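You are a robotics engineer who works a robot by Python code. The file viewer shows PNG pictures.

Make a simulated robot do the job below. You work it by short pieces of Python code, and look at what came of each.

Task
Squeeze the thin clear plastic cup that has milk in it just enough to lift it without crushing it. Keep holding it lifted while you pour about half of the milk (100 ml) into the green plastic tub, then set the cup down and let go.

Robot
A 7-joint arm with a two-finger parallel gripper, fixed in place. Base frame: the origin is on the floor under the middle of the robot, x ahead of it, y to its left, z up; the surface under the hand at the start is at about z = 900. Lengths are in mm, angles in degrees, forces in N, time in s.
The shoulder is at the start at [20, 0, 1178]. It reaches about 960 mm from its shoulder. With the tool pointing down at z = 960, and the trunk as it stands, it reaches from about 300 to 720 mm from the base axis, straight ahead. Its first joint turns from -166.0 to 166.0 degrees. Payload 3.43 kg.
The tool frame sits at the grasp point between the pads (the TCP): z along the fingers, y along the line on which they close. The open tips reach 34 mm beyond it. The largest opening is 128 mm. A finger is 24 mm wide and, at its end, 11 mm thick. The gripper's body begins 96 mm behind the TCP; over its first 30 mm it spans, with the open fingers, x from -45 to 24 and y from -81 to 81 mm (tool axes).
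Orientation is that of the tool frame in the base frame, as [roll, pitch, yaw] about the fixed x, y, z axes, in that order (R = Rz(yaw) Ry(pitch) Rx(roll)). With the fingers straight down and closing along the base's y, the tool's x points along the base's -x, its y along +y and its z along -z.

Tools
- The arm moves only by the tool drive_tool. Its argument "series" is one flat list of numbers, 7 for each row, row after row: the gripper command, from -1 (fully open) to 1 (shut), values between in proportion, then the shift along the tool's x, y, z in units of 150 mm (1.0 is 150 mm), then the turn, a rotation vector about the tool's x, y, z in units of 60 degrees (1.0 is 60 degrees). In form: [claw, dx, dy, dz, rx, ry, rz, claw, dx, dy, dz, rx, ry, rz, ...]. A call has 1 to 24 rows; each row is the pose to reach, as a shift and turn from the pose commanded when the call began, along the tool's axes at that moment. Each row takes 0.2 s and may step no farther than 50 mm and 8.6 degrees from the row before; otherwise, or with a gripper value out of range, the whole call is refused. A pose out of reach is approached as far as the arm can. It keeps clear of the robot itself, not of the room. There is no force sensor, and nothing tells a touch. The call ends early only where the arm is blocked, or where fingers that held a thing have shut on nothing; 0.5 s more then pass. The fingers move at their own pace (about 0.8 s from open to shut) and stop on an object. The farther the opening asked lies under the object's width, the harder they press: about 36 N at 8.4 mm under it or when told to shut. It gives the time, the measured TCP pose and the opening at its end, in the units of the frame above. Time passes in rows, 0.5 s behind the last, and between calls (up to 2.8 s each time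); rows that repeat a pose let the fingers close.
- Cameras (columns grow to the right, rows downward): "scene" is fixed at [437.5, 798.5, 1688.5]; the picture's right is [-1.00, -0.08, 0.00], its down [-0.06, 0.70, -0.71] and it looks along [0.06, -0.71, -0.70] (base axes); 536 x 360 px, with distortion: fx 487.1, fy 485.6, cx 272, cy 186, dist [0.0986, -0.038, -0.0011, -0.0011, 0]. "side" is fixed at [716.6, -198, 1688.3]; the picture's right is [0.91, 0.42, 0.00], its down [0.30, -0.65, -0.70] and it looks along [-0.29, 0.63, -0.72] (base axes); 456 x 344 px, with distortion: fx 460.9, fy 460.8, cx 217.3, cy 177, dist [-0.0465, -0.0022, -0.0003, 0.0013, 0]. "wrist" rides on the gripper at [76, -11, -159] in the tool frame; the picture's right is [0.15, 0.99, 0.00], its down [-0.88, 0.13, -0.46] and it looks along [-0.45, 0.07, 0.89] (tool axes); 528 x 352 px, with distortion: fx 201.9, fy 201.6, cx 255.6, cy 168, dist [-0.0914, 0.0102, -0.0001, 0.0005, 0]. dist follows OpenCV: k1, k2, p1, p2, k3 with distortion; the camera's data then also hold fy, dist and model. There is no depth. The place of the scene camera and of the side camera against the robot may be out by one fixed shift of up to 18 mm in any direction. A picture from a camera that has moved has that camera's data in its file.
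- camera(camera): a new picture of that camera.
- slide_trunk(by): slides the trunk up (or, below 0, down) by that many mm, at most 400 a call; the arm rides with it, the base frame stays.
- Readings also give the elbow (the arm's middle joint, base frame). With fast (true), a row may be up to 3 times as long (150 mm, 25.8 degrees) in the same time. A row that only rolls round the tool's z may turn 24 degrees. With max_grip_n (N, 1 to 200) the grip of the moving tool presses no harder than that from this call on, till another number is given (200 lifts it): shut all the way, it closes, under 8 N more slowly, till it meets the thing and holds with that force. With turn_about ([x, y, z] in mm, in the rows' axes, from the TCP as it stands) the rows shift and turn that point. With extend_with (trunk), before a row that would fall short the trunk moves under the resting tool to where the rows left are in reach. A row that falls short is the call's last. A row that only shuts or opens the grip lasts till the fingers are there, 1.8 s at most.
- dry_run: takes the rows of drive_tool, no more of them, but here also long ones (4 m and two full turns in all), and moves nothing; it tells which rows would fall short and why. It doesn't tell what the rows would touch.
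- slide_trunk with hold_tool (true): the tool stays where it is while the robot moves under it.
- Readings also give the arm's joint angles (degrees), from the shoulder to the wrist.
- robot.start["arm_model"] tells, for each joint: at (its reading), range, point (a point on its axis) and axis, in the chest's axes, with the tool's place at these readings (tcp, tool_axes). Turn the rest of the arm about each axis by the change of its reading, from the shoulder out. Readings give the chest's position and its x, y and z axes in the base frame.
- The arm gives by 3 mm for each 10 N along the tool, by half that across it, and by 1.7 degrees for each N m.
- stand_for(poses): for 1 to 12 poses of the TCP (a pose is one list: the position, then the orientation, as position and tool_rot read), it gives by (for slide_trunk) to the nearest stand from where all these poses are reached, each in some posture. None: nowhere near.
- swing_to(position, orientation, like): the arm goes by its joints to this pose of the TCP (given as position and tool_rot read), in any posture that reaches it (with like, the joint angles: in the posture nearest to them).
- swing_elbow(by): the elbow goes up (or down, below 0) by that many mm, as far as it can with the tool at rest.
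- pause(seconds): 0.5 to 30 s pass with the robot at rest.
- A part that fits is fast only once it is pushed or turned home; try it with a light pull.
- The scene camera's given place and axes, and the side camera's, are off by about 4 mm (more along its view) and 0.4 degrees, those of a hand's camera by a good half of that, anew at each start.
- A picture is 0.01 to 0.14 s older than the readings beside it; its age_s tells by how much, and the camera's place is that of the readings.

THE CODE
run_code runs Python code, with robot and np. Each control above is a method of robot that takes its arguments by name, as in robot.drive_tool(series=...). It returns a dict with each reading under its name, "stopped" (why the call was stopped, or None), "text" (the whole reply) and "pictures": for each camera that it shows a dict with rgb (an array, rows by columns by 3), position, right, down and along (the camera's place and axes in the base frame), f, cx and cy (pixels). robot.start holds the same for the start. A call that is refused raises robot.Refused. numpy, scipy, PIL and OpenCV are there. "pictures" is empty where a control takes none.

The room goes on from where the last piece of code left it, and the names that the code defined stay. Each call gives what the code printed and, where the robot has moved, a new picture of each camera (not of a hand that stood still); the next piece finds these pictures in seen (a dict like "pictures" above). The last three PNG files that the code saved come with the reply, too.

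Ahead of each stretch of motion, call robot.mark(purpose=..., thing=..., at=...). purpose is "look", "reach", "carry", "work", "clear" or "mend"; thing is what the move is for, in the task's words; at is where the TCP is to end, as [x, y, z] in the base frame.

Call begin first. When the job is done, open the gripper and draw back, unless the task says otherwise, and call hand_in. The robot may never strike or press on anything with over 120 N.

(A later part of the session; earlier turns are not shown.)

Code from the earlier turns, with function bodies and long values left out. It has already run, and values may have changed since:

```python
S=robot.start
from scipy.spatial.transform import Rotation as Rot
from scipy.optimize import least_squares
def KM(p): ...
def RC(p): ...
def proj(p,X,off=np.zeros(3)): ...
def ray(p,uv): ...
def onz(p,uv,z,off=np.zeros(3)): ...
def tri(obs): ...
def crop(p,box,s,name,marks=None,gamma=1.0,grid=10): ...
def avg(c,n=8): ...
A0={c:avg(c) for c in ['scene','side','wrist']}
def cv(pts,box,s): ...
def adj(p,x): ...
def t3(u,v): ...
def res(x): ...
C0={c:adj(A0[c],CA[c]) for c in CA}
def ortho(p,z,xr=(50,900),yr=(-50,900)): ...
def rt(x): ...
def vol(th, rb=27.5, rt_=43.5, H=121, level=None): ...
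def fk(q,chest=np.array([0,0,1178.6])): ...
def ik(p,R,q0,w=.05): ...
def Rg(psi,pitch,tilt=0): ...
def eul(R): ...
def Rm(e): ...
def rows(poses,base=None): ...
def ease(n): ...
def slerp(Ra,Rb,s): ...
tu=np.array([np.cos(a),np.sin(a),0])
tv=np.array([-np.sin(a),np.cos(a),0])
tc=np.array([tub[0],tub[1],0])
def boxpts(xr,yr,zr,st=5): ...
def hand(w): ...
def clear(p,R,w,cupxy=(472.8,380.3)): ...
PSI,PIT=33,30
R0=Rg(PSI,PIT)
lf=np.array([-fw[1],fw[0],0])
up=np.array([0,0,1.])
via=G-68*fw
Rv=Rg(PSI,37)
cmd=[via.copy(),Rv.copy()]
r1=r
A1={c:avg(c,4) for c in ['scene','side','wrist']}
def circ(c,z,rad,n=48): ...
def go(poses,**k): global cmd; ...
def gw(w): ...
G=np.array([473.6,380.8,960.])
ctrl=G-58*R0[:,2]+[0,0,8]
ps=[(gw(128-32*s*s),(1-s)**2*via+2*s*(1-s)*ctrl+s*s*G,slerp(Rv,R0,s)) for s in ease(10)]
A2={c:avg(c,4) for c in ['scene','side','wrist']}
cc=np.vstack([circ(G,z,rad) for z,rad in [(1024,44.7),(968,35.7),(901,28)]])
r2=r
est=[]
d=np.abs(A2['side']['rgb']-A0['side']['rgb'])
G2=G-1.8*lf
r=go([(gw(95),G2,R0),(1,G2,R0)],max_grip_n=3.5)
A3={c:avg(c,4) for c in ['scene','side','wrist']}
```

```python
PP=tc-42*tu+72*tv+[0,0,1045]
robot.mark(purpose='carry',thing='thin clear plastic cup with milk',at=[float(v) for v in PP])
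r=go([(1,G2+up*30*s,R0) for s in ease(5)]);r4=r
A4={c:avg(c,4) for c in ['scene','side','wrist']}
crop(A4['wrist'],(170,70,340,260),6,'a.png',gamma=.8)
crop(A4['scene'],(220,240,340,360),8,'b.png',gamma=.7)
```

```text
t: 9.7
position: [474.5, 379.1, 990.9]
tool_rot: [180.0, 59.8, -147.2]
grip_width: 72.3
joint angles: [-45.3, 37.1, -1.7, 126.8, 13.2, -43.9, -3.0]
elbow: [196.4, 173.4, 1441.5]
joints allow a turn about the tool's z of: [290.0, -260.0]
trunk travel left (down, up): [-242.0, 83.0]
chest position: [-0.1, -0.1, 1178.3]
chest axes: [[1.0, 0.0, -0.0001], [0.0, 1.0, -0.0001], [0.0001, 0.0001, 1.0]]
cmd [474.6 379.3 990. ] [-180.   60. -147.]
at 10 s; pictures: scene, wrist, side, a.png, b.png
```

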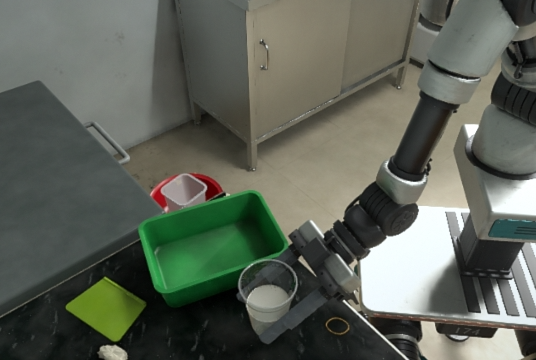

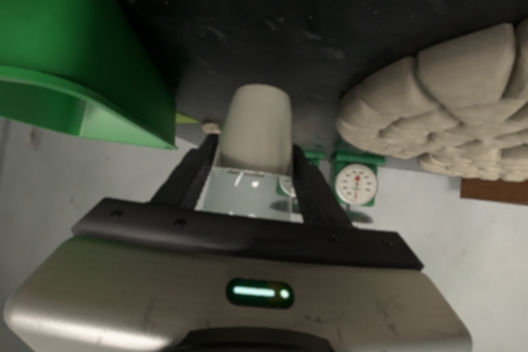

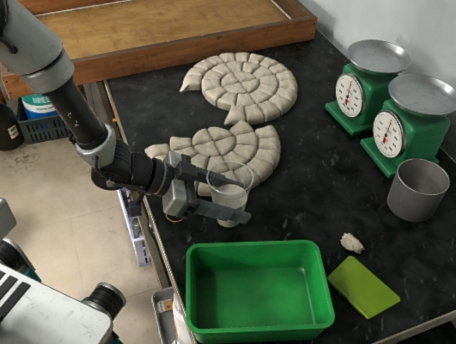

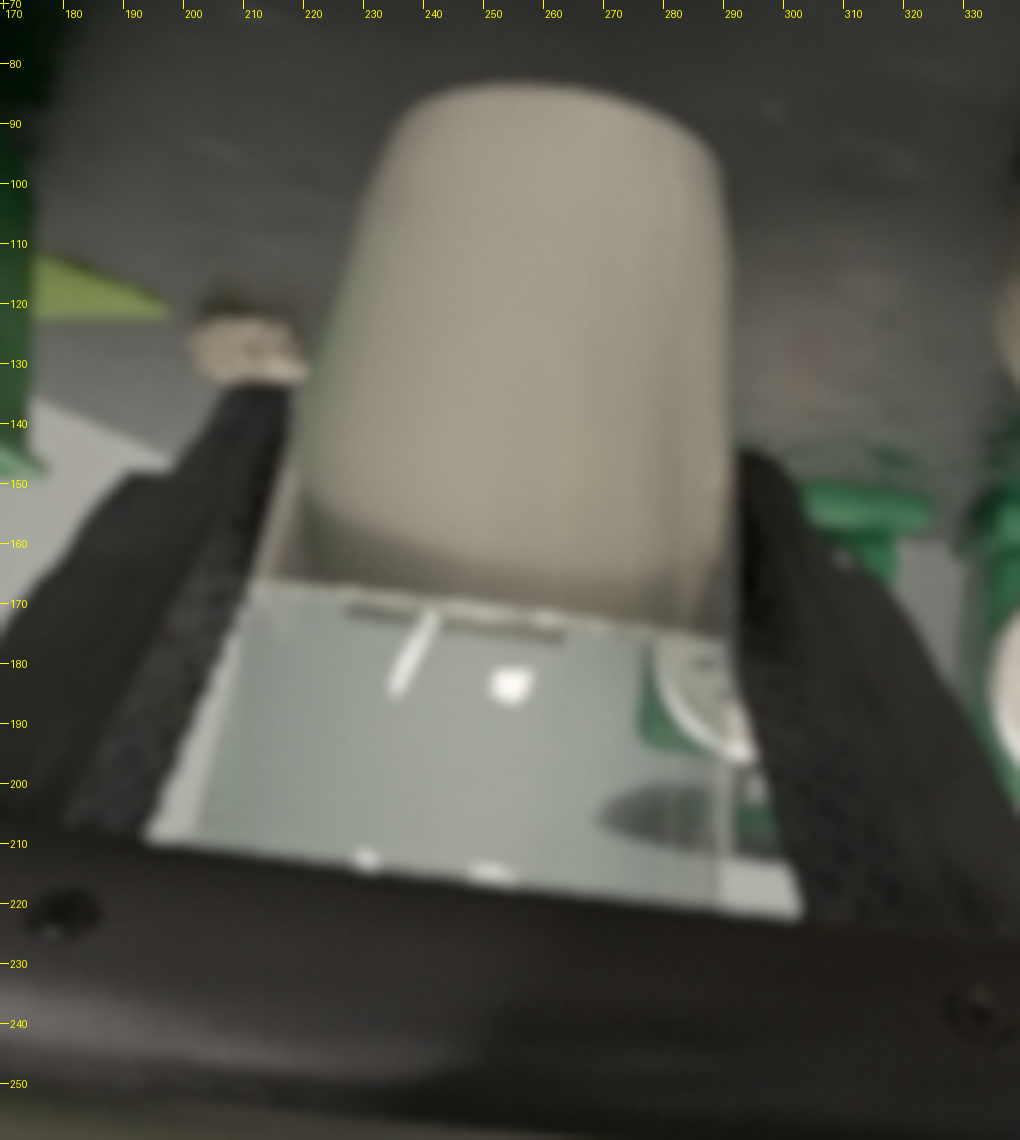

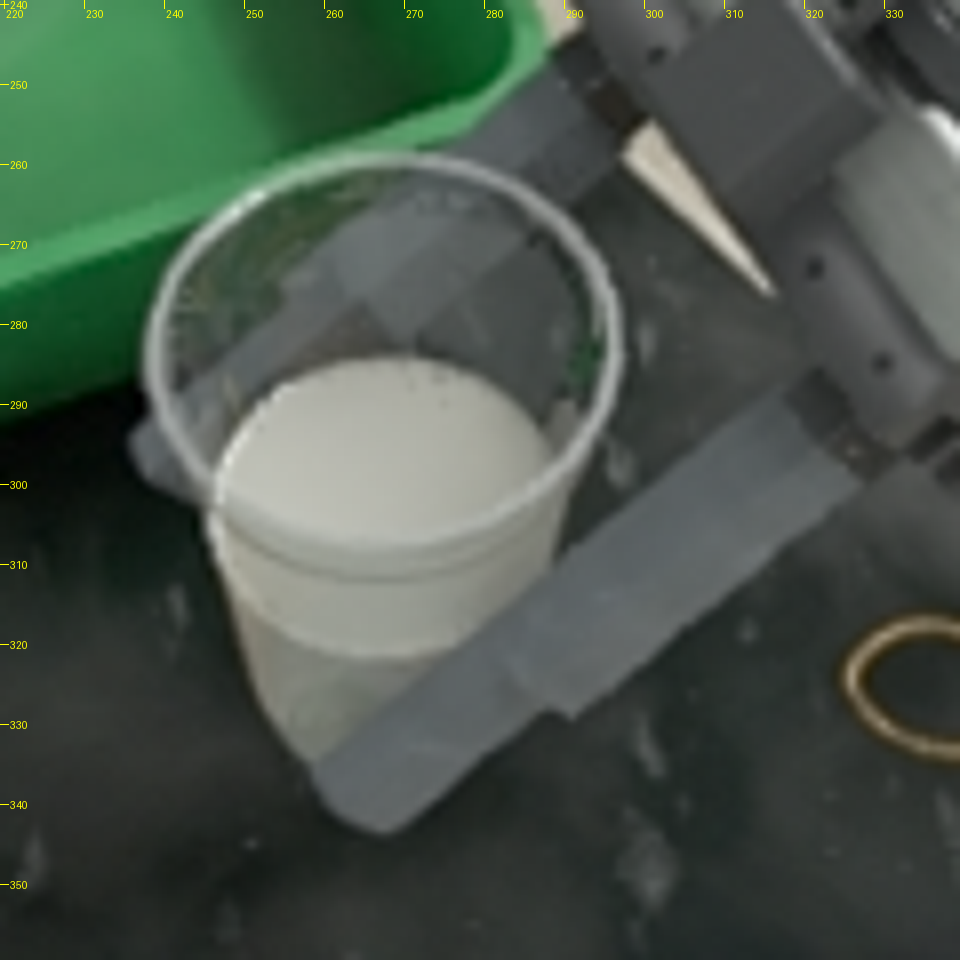

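```python
def edges(xr,yr,zr):
    P=boxpts(xr,yr,zr,4); m=sum((np.isclose(P[:,i],b[0])|np.isclose(P[:,i],b[1])).astype(int) for i,b in enumerate((xr,yr,zr))); return P[m>=2]
E=np.vstack([edges((-24,24),(-81,81),(-152,-116)),edges((-14,14),(-75,75),(-116,-96))])
X=np.array(r4['position'])+E@Rm(r4['tool_rot']).T
crop(A4['side'],(120,130,280,270),7,'a.png',gamma=.7,marks=[(proj(C0['side'],X),'red')])
crop(A4['scene'],(240,190,400,340),7,'b.png',gamma=.7,marks=[(proj(C0['scene'],X),'red')])
def hand(w):
    h=w/2; d={}
    d['fing']=np.vstack([boxpts((-12,12),(s*h,s*(h+11)),(-10,34)) for s in(-1,1)]+[boxpts((-14,14),(s*h,s*(h+17)),(-96,0)) for s in(-1,1)])
    d['body']=np.vstack([boxpts((-45,24),(-81,81),(-126,-96),8),boxpts((-28,28),(-86,86),(-160,-122),8)])
    d['cam']=boxpts((30,105),(-55,35),(-190,-140),8)
    d['cup']=np.vstack([circ((0,0),z-61,27.5+z*18/123) for z in np.linspace(0,123,20)])@R0
    return d
p0=cmd[0].copy();PP=tc-42*tu+72*tv+[0,0,1050]
c1=p0+up*75;c2=PP+tv*75+up*18
n=22;ps=[]
for i,s in enumerate(ease(n)):
    p=(1-s)**3*p0+3*s*(1-s)**2*c1+3*s*s*(1-s)*c2+s**3*PP
    k=np.clip((i+1-6)/(n-6),0,1);t=48*k*k*(3-2*k);ps.append((1,p,Rg(PSI,PIT,t)))
    print(p.round(),round(t),{k:v[1] for k,v in clear(p,ps[-1][2],72).items()})
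for t in (55,60,66,70): print(t,{k:v[1] for k,v in clear(PP-up*2,Rg(PSI,PIT,t),72).items()})
print(robot.dry_run(series=rows(ps+[(1,PP,Rg(PSI,PIT,70))]))['text'])
```

```text
[475. 379. 991.] 0 {'fing': 42, 'body': 45, 'cam': 70, 'cup': 61}
[475. 379. 995.] 0 {'fing': 43, 'body': 49, 'cam': 72, 'cup': 62}
[ 475.  379. 1001.] 0 {'fing': 44, 'body': 54, 'cam': 74, 'cup': 62}
[ 475.  378. 1008.] 0 {'fing': 47, 'body': 61, 'cam': 78, 'cup': 63}
[ 475.  377. 1016.] 0 {'fing': 50, 'body': 69, 'cam': 81, 'cup': 63}
[ 476.  376. 1024.] 0 {'fing': 52, 'body': 77, 'cam': 85, 'cup': 62}
[ 477.  373. 1032.] 1 {'fing': 54, 'body': 85, 'cam': 88, 'cup': 61}
[ 478.  369. 1039.] 2 {'fing': 55, 'body': 90, 'cam': 91, 'cup': 59}
[ 480.  365. 1046.] 4 {'fing': 56, 'body': 93, 'cam': 93, 'cup': 58}
[ 483.  359. 1051.] 8 {'fing': 55, 'body': 93, 'cam': 94, 'cup': 56}
[ 485.  352. 1055.] 11 {'fing': 53, 'body': 92, 'cam': 95, 'cup': 54}
[ 489.  344. 1057.] 15 {'fing': 50, 'body': 89, 'cam': 95, 'cup': 50}
[ 492.  336. 1059.] 20 {'fing': 46, 'body': 83, 'cam': 95, 'cup': 47}
[ 497.  327. 1059.] 24 {'fing': 42, 'body': 77, 'cam': 94, 'cup': 42}
[ 501.  317. 1059.] 28 {'fing': 38, 'body': 70, 'cam': 92, 'cup': 37}
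[ 505.  308. 1057.] 33 {'fing': 35, 'body': 62, 'cam': 90, 'cup': 33}
[ 510.  299. 1056.] 37 {'fing': 32, 'body': 55, 'cam': 87, 'cup': 28}
[ 513.  291. 1054.] 40 {'fing': 29, 'body': 48, 'cam': 84, 'cup': 24}
[ 517.  285. 1053.] 44 {'fing': 26, 'body': 43, 'cam': 82, 'cup': 21}
[ 520.  279. 1051.] 46 {'fing': 24, 'body': 38, 'cam': 79, 'cup': 18}
[ 521.  276. 1050.] 47 {'fing': 23, 'body': 35, 'cam': 78, 'cup': 17}
[ 522.  275. 1050.] 48 {'fing': 23, 'body': 34, 'cam': 77, 'cup': 17}
55 {'fing': 20, 'body': 24, 'cam': 70, 'cup': 21}
60 {'fing': 20, 'body': 18, 'cam': 66, 'cup': 26}
66 {'fing': 20, 'body': 12, 'cam': 62, 'cup': 30}
70 {'fing': 20, 'body': 9, 'cam': 59, 'cup': 33}
every row is in reach
at 10 s; pictures: scene, wrist, side, a.png, b.png
```

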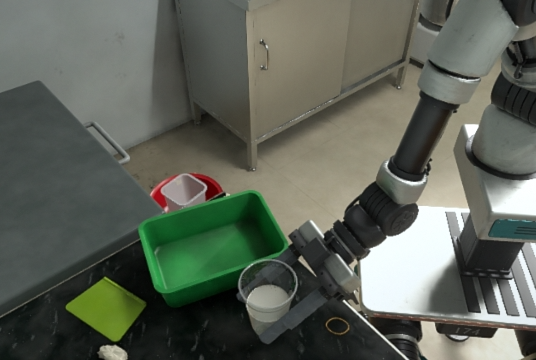

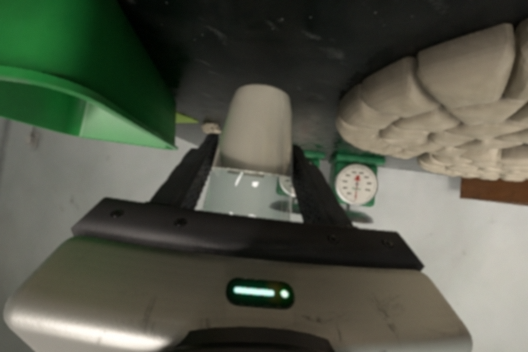

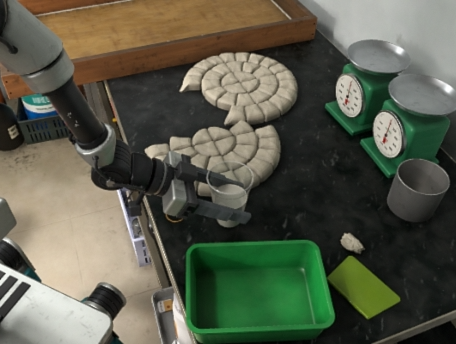

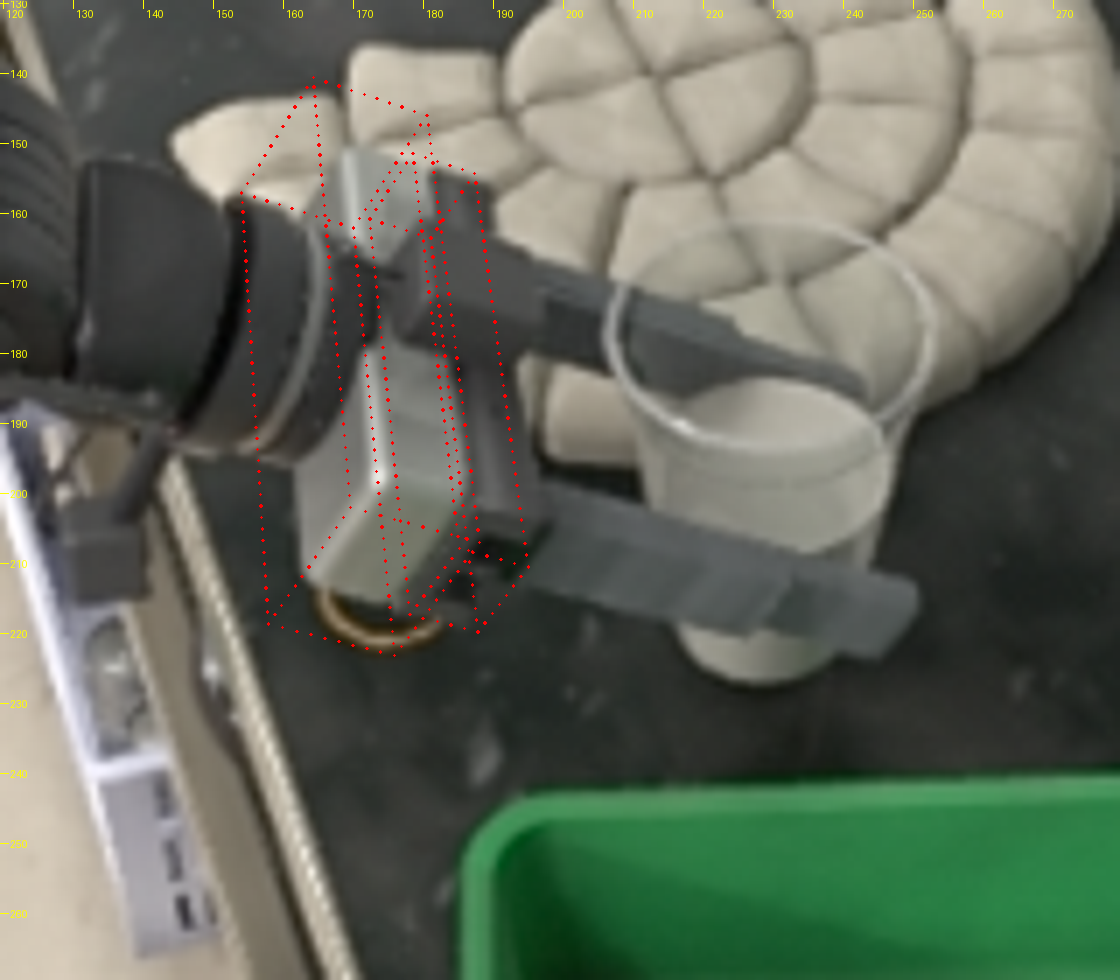

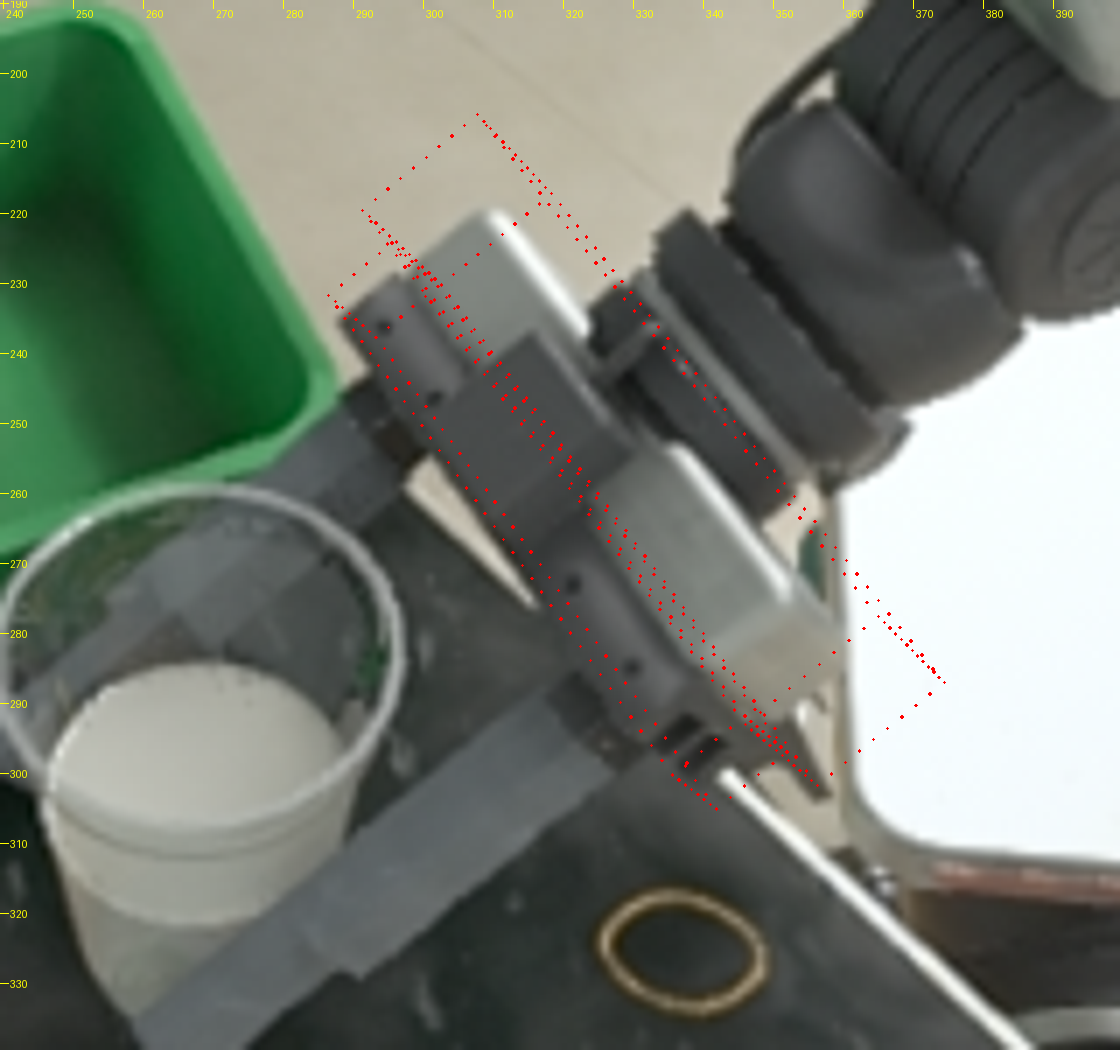

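```python
PP=tc-42*tu+78*tv+[0,0,1050];c2=PP+tv*70+up*18;ps=[]
for i,s in enumerate(ease(n)):
    p=(1-s)**3*p0+3*s*(1-s)**2*c1+3*s*s*(1-s)*c2+s**3*PP
    k=np.clip((i+1-6)/(n-6),0,1);t=48*k*k*(3-2*k);ps.append((1,p,Rg(PSI,PIT,t)))
robot.mark(purpose='carry',thing='thin clear plastic cup with milk',at=[float(v) for v in PP])
r=go(ps);r5=r
A5={c:avg(c,4) for c in ['scene','side','wrist']}
crop(A5['wrist'],(170,70,340,240),6,'a.png',gamma=.8)
crop(A5['scene'],(170,150,310,290),7,'b.png',gamma=.8)
crop(A5['side'],(170,180,310,320),7,'c.png',gamma=.8)
```

```text
t: 14.6
position: [519.2, 279.4, 1049.3]
tool_rot: [114.3, 35.3, 161.1]
grip_width: 72.3
joint angles: [2.3, 35.6, 16.7, 127.3, -50.6, -51.0, 60.3]
elbow: [256.0, 1.5, 1450.0]
joints allow a turn about the tool's z of: [280.0, -330.0]
trunk travel left (down, up): [-242.0, 83.0]
chest position: [-0.1, -0.1, 1178.3]
chest axes: [[1.0, 0.0, -0.0001], [0.0, 1.0, -0.0001], [0.0001, 0.0001, 1.0]]
cmd [ 519.3  280.  1050. ] [114.2  35.4 160.8]
at 15 s; pictures: scene, wrist, side, a.png, b.png, c.png
```

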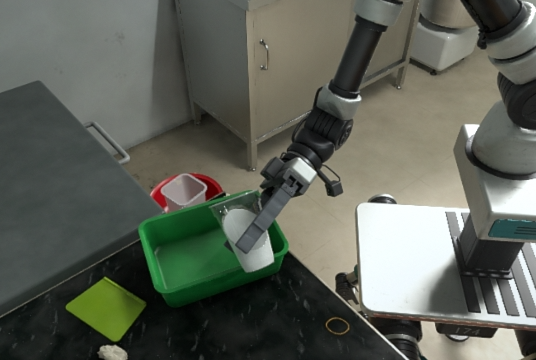

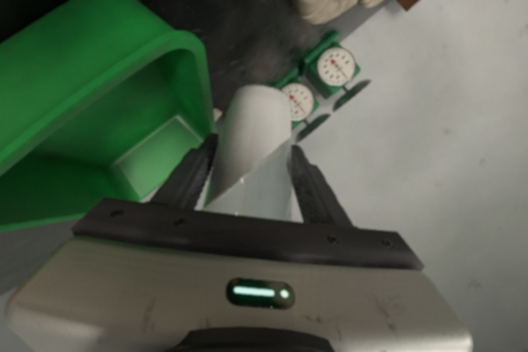

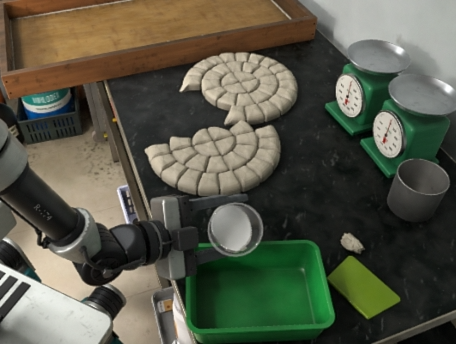

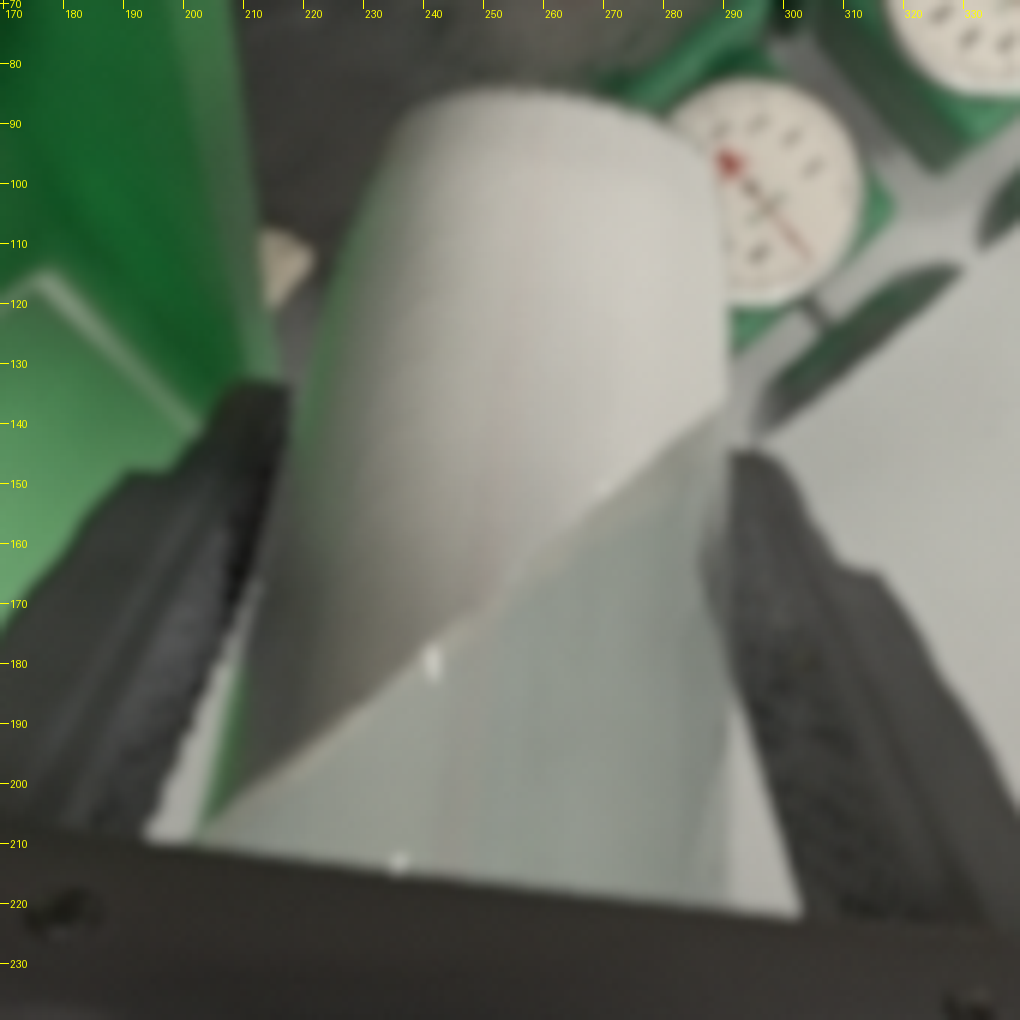

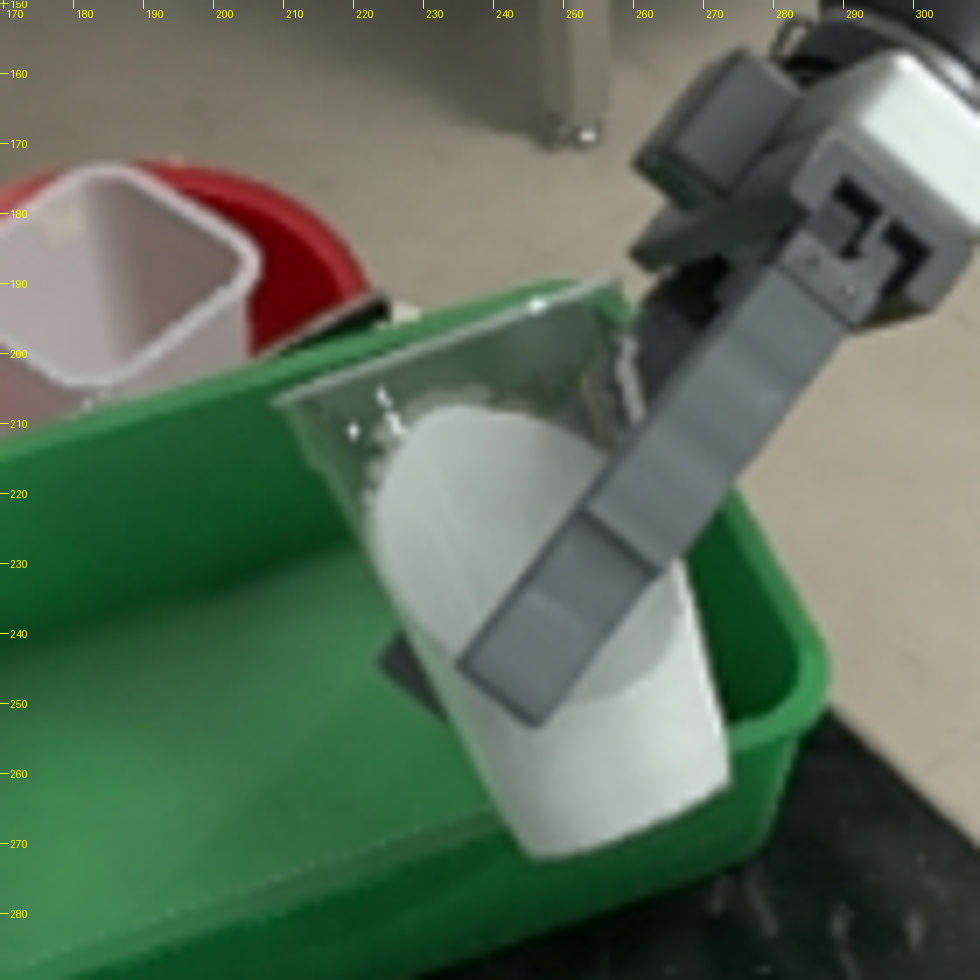

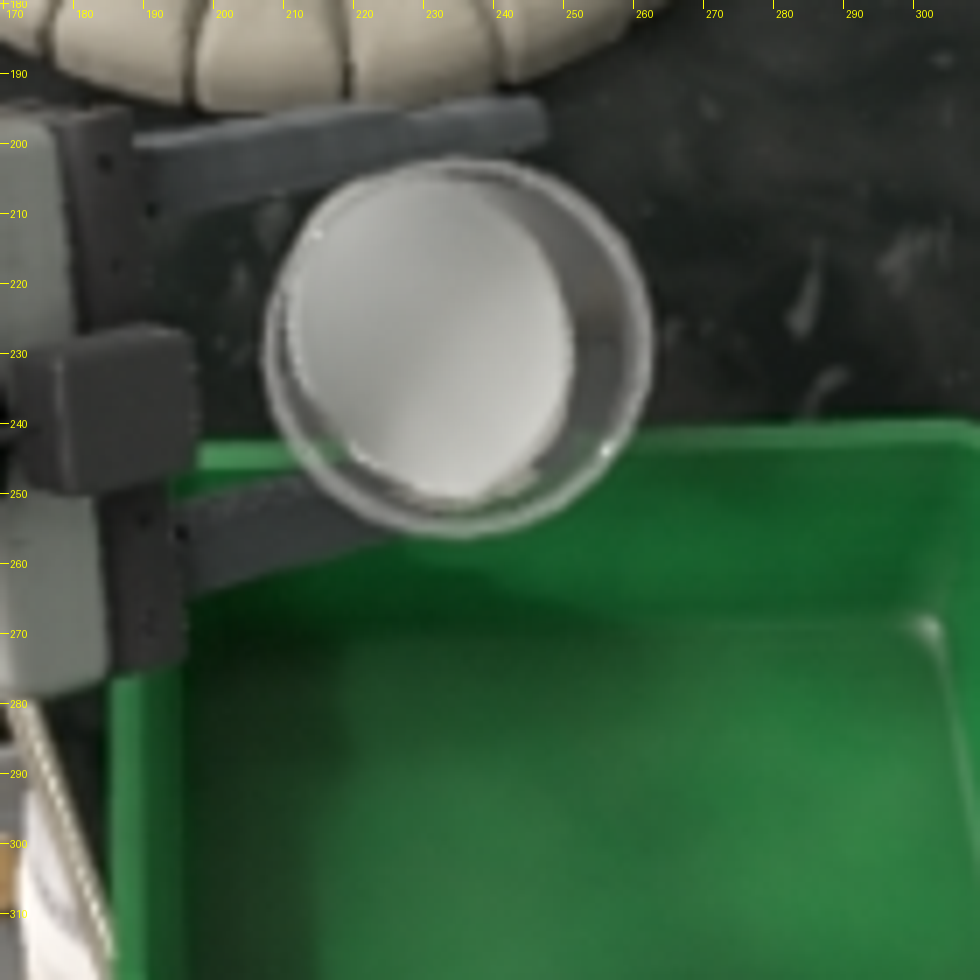

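```python
Rct=Rot.from_matrix(np.array(est)).mean().as_matrix(); pct=np.array([76.1,-10.7,-158.5])
B0=Rg(0,PIT)   # tool -> grasp frame (f,l,u)
WC=dict(A4['wrist']);WC['position']=B0@pct
for i,k in enumerate(['right','down','along']): WC[k]=B0@Rct[:,i]
def w6(p): return cv(p,(170,70),6)
sil=w6([(378,170),(340,270),(305,390),(728,260),(730,380),(722,190)])
botp=w6([(420,103),(470,85),(530,80),(600,88),(670,115)])
m0=w6([(290,578),(380,586),(480,598),(580,613),(680,629)])
m48=w6([(240,790),(330,722),(400,666),(480,600),(560,522),(640,460),(700,415)])
def cone_hit(uv,par):
    f0,l0,zb,rb,k=par;o=WC['position']-[f0,l0,zb];out=[]
    for d in ray(WC,uv):
        ro=rb+k*o[2];a=d[0]**2+d[1]**2-(k*d[2])**2;b=2*(o[0]*d[0]+o[1]*d[1]-ro*k*d[2]);c=o[0]**2+o[1]**2-ro*ro
        out.append(o+d*(-b-np.sqrt(max(b*b-4*a*c,0)))/(2*a))
    return np.array(out)
def rs(par):
    f0,l0,zb,rb,k=par;o=WC['position']-[f0,l0,zb];r=[]
    for d in ray(WC,sil):
        X=o+np.outer(np.linspace(120,260,1400),d);r.append((np.hypot(X[:,0],X[:,1])-rb-k*X[:,2]).min())
    X=onz(WC,botp,zb);r+=list((np.hypot(X[:,0]-f0,X[:,1]-l0)-rb)*.5);r+=[f0-1]
    return r
fc=least_squares(rs,[0,0,-60,26,.13]);par=fc.x;print(par,fc.fun.round(1))
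def volp(th,h,par,H=122):
    t=np.radians(th);z=np.linspace(0,H,2500);r=par[3]+par[4]*z
    x0=np.clip((z*np.cos(t)-h)/max(np.sin(t),1e-6)/r,-1,1)
    return np.trapezoid(r*r*(np.arccos(x0)-x0*np.sqrt(1-x0*x0)),z)/1000
def tilt_of(r):
    n=B0@Rm(r['tool_rot']).T@up;return np.degrees(np.arctan2(n[1],n[2]))
def gauge(uv,th):
    X=cone_hit(uv,par);t=np.radians(th);h=X@[0,np.sin(t),np.cos(t)]
    lip=122*np.cos(t)-(par[3]+par[4]*122)*np.sin(t)
    print('tilt',round(th,1),'h',h.round(1),'over lip',round(h.mean()-lip,1),'V',round(volp(th,h.mean(),par),1))
gauge(m0,0);gauge(m48,tilt_of(r5))
print([(t,round(vol(t,par[3],par[3]+122*par[4],122))) for t in range(52,72,2)])
```

```text
[  0.99456668  -1.66377104 -61.89316181  24.94472997   0.16335516] [-0.2  0.5 -0.   0.3 -0.4  0.  -0.5 -0.2  0.1  0.3 -0.  -0. ]
tilt 0 h [68.7 68.6 68.7 68.8 68.9] over lip -53.3 V 204.0
tilt 48.1 h [41.7 42.6 43.  43.2 42.3 42.9 43.5] over lip -5.4 V 199.3
[(52, 207), (54, 192), (56, 177), (58, 160), (60, 143), (62, 124), (64, 106), (66, 88), (68, 72), (70, 56)]
at 15 s; pictures: none, as the robot has not moved
```

```python
PQ=PP-up*5
robot.mark(purpose='work',thing='pour half of the milk into the green plastic tub',at=[float(v) for v in PQ])
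ts=[48.6,49.8,51.2,52.5,53.6,54.5,55.3,56,56.7,57.4,58.1,58.8,59.5,60.1,60.7,61.3,61.7,62]
r=go([(1,PP+(PQ-PP)*(t-48)/14,Rg(PSI,PIT,t)) for t in ts]);r6=r
def look():
    A={c:avg(c,1) for c in ['wrist','scene','side']}
    crop(A['wrist'],(170,70,340,240),6,'a.png',gamma=.8)
    crop(A['scene'],(130,150,310,310),6,'b.png',gamma=.8)
    crop(A['side'],(170,180,340,344),6,'c.png',gamma=.8);return A
A6=look()
```

```text
t: 18.5
position: [518.5, 280.7, 1044.8]
tool_rot: [105.1, 24.3, 156.4]
grip_width: 72.3
joint angles: [5.8, 41.3, 18.2, 125.2, -55.7, -58.0, 70.3]
elbow: [283.8, -11.0, 1426.9]
joints allow a turn about the tool's z of: [270.0, -340.0]
trunk travel left (down, up): [-242.0, 83.0]
chest position: [0.3, 0.4, 1178.6]
chest axes: [[1.0, 0.0, -0.0001], [0.0, 1.0, 0.0], [0.0001, 0.0, 1.0]]
cmd [ 519.3  280.  1045. ] [104.9  24.  156.2]
at 19 s; pictures: scene, wrist, side, a.png, b.png, c.png
```

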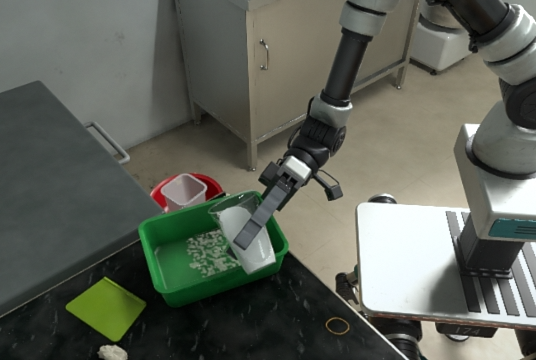

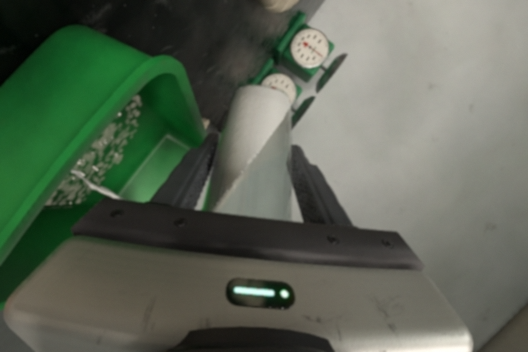

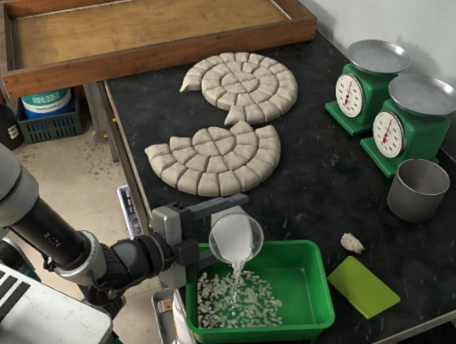

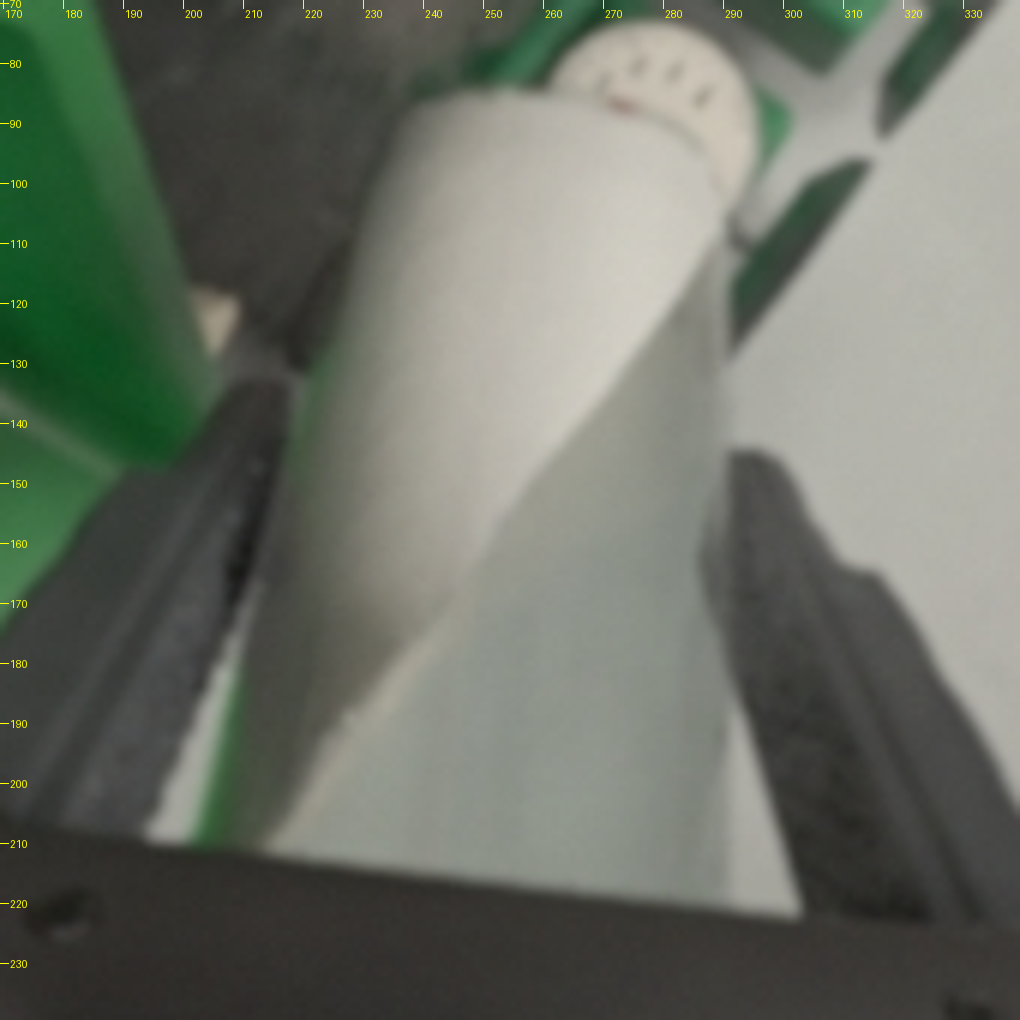

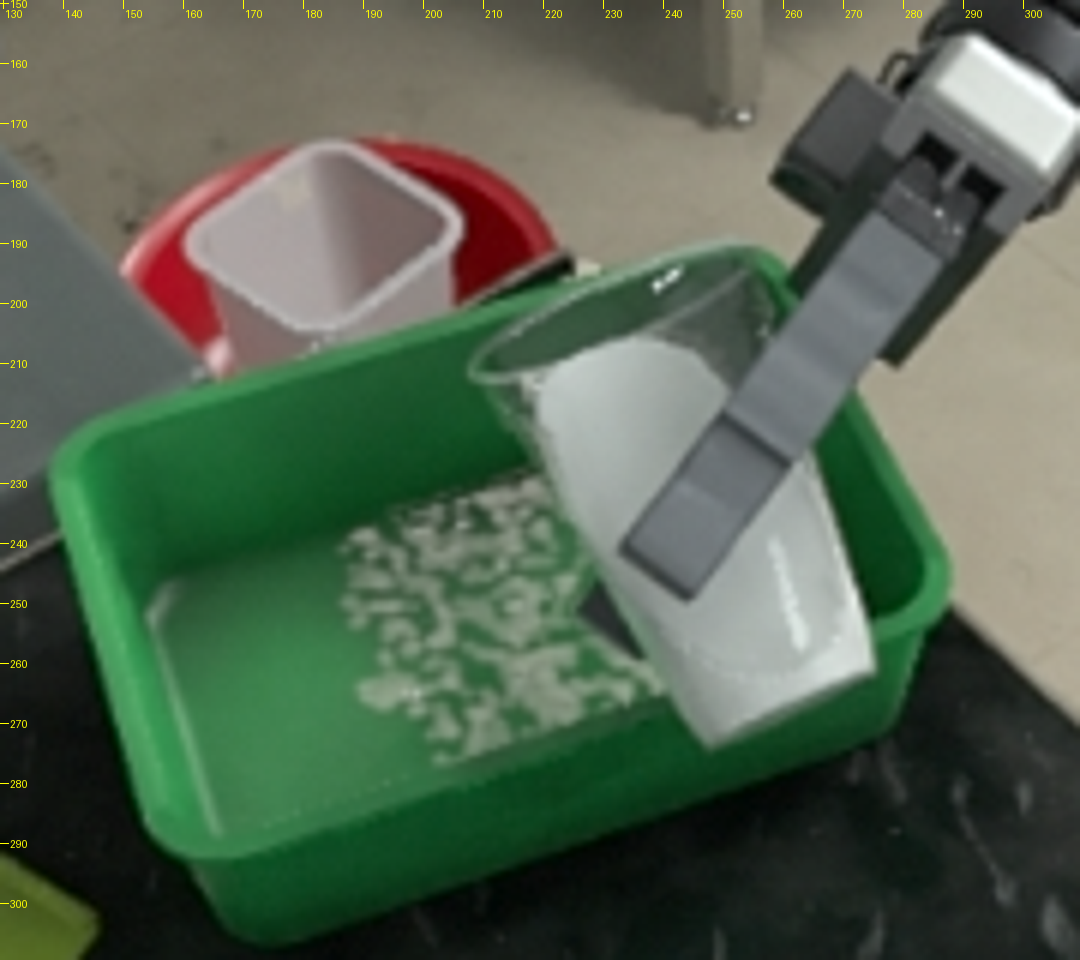

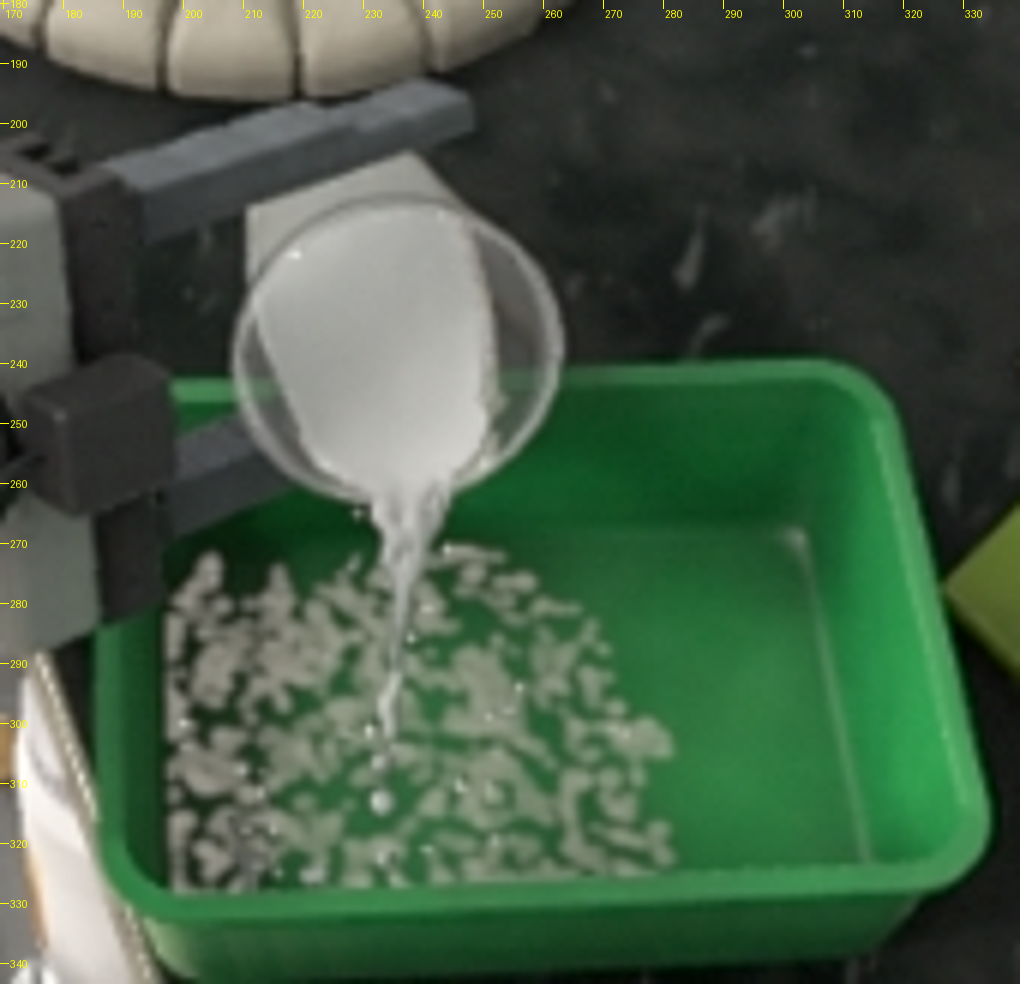

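```python
gauge(w6([(290,800),(345,712),(440,620),(500,530),(570,435),(640,348),(700,265)]),tilt_of(r6))
A7=look()
```

```text
tilt 61.6 h [25.  24.3 27.  26.5 26.5 27.2 27.1] over lip 7.7 V 187.4
at 21 s; pictures: a.png, b.png, c.png
```

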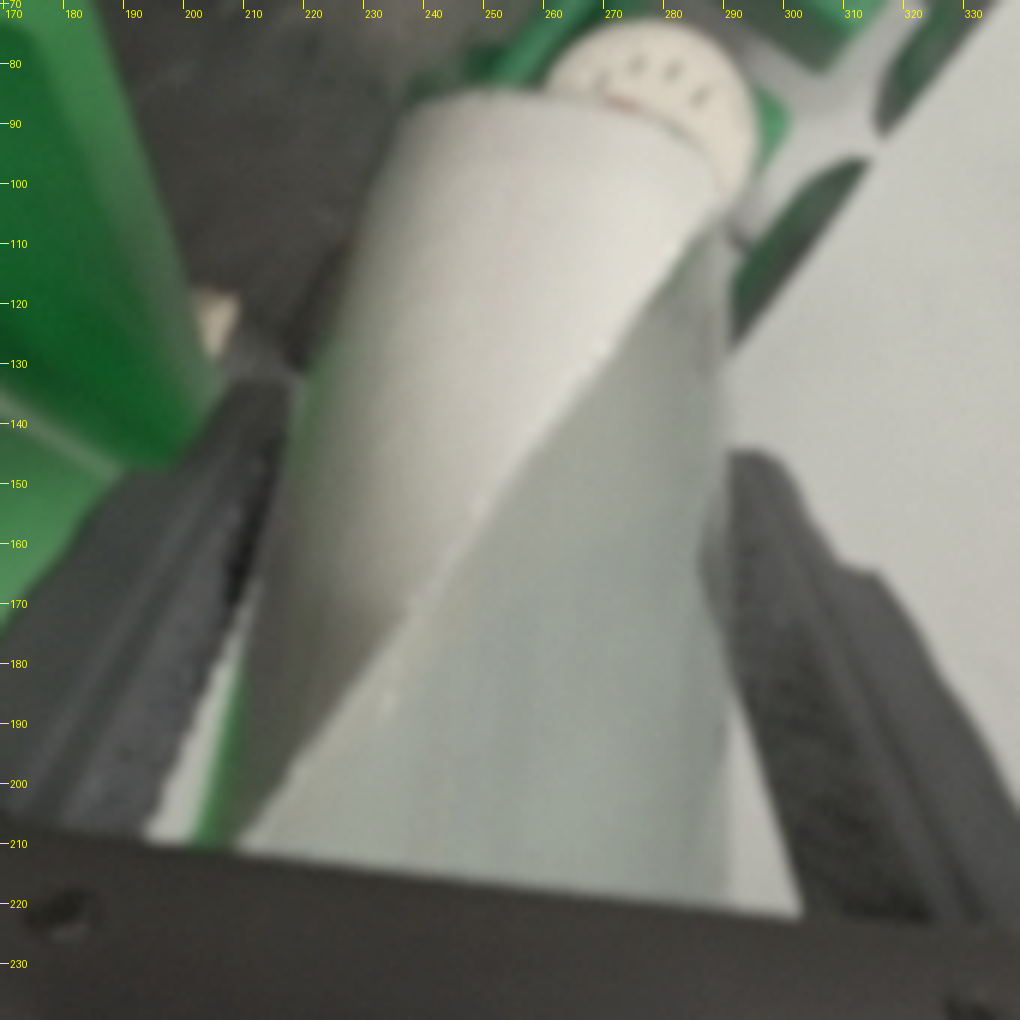

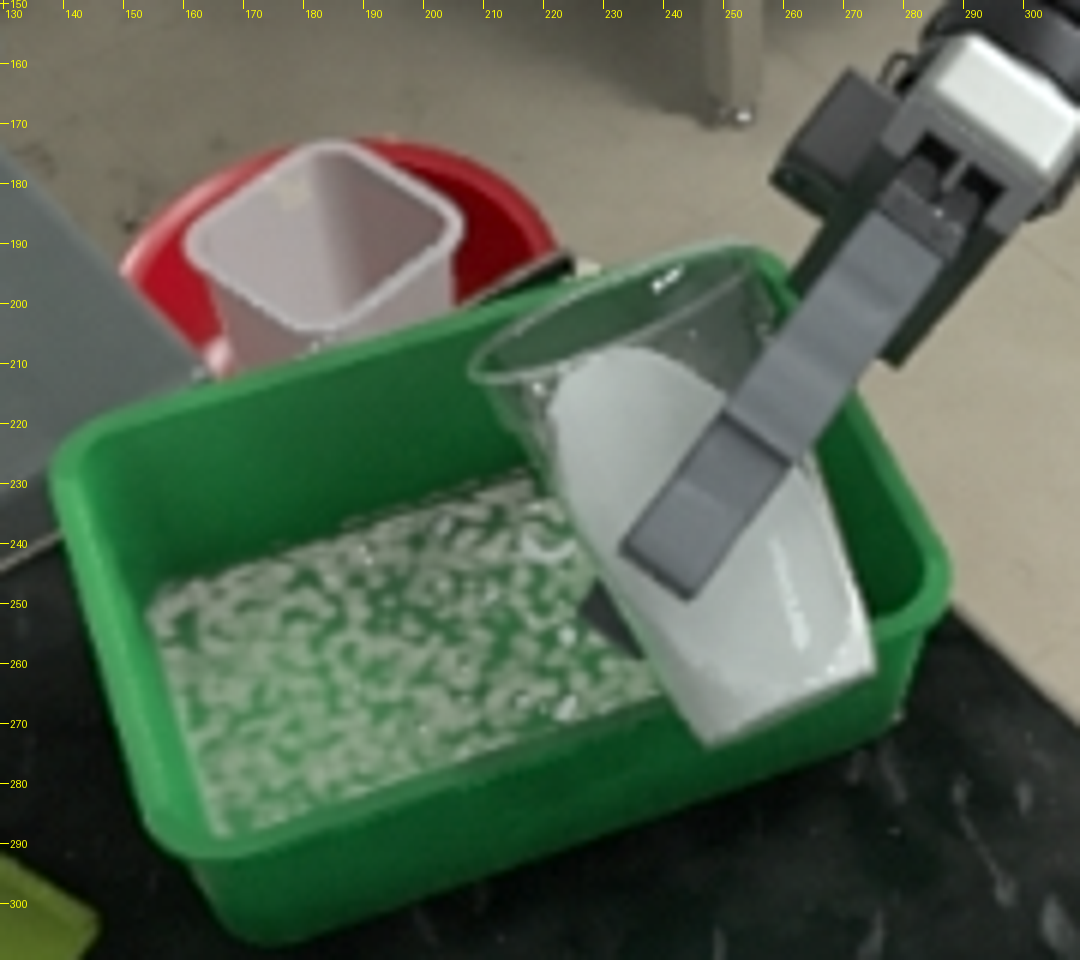

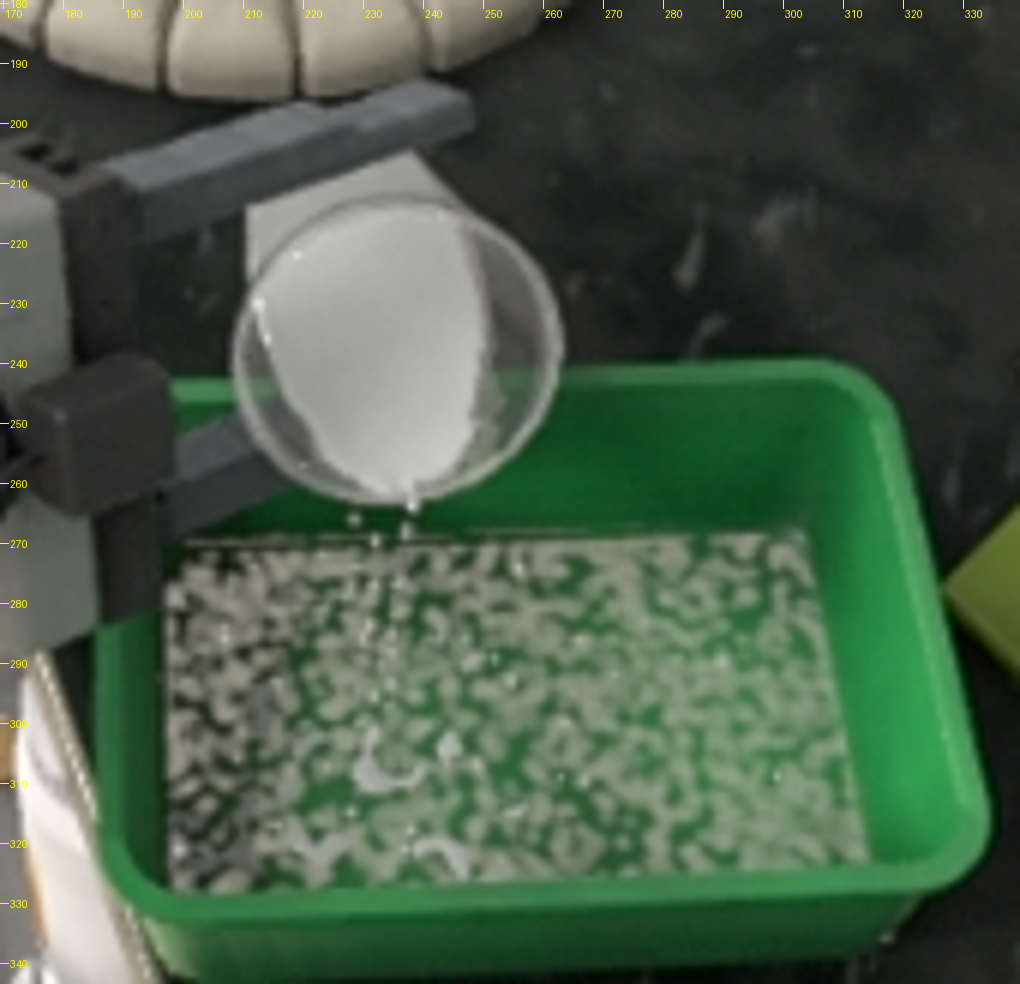

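```python
gauge(w6([(270,805),(330,722),(400,628),(470,535),(540,440),(620,335),(690,245)]),tilt_of(r6))
A8=look()
```

```text
tilt 61.6 h [23.5 23.5 23.7 23.9 24.  24.2 24.5] over lip 5.4 V 169.2
at 24 s; pictures: a.png, b.png, c.png
```

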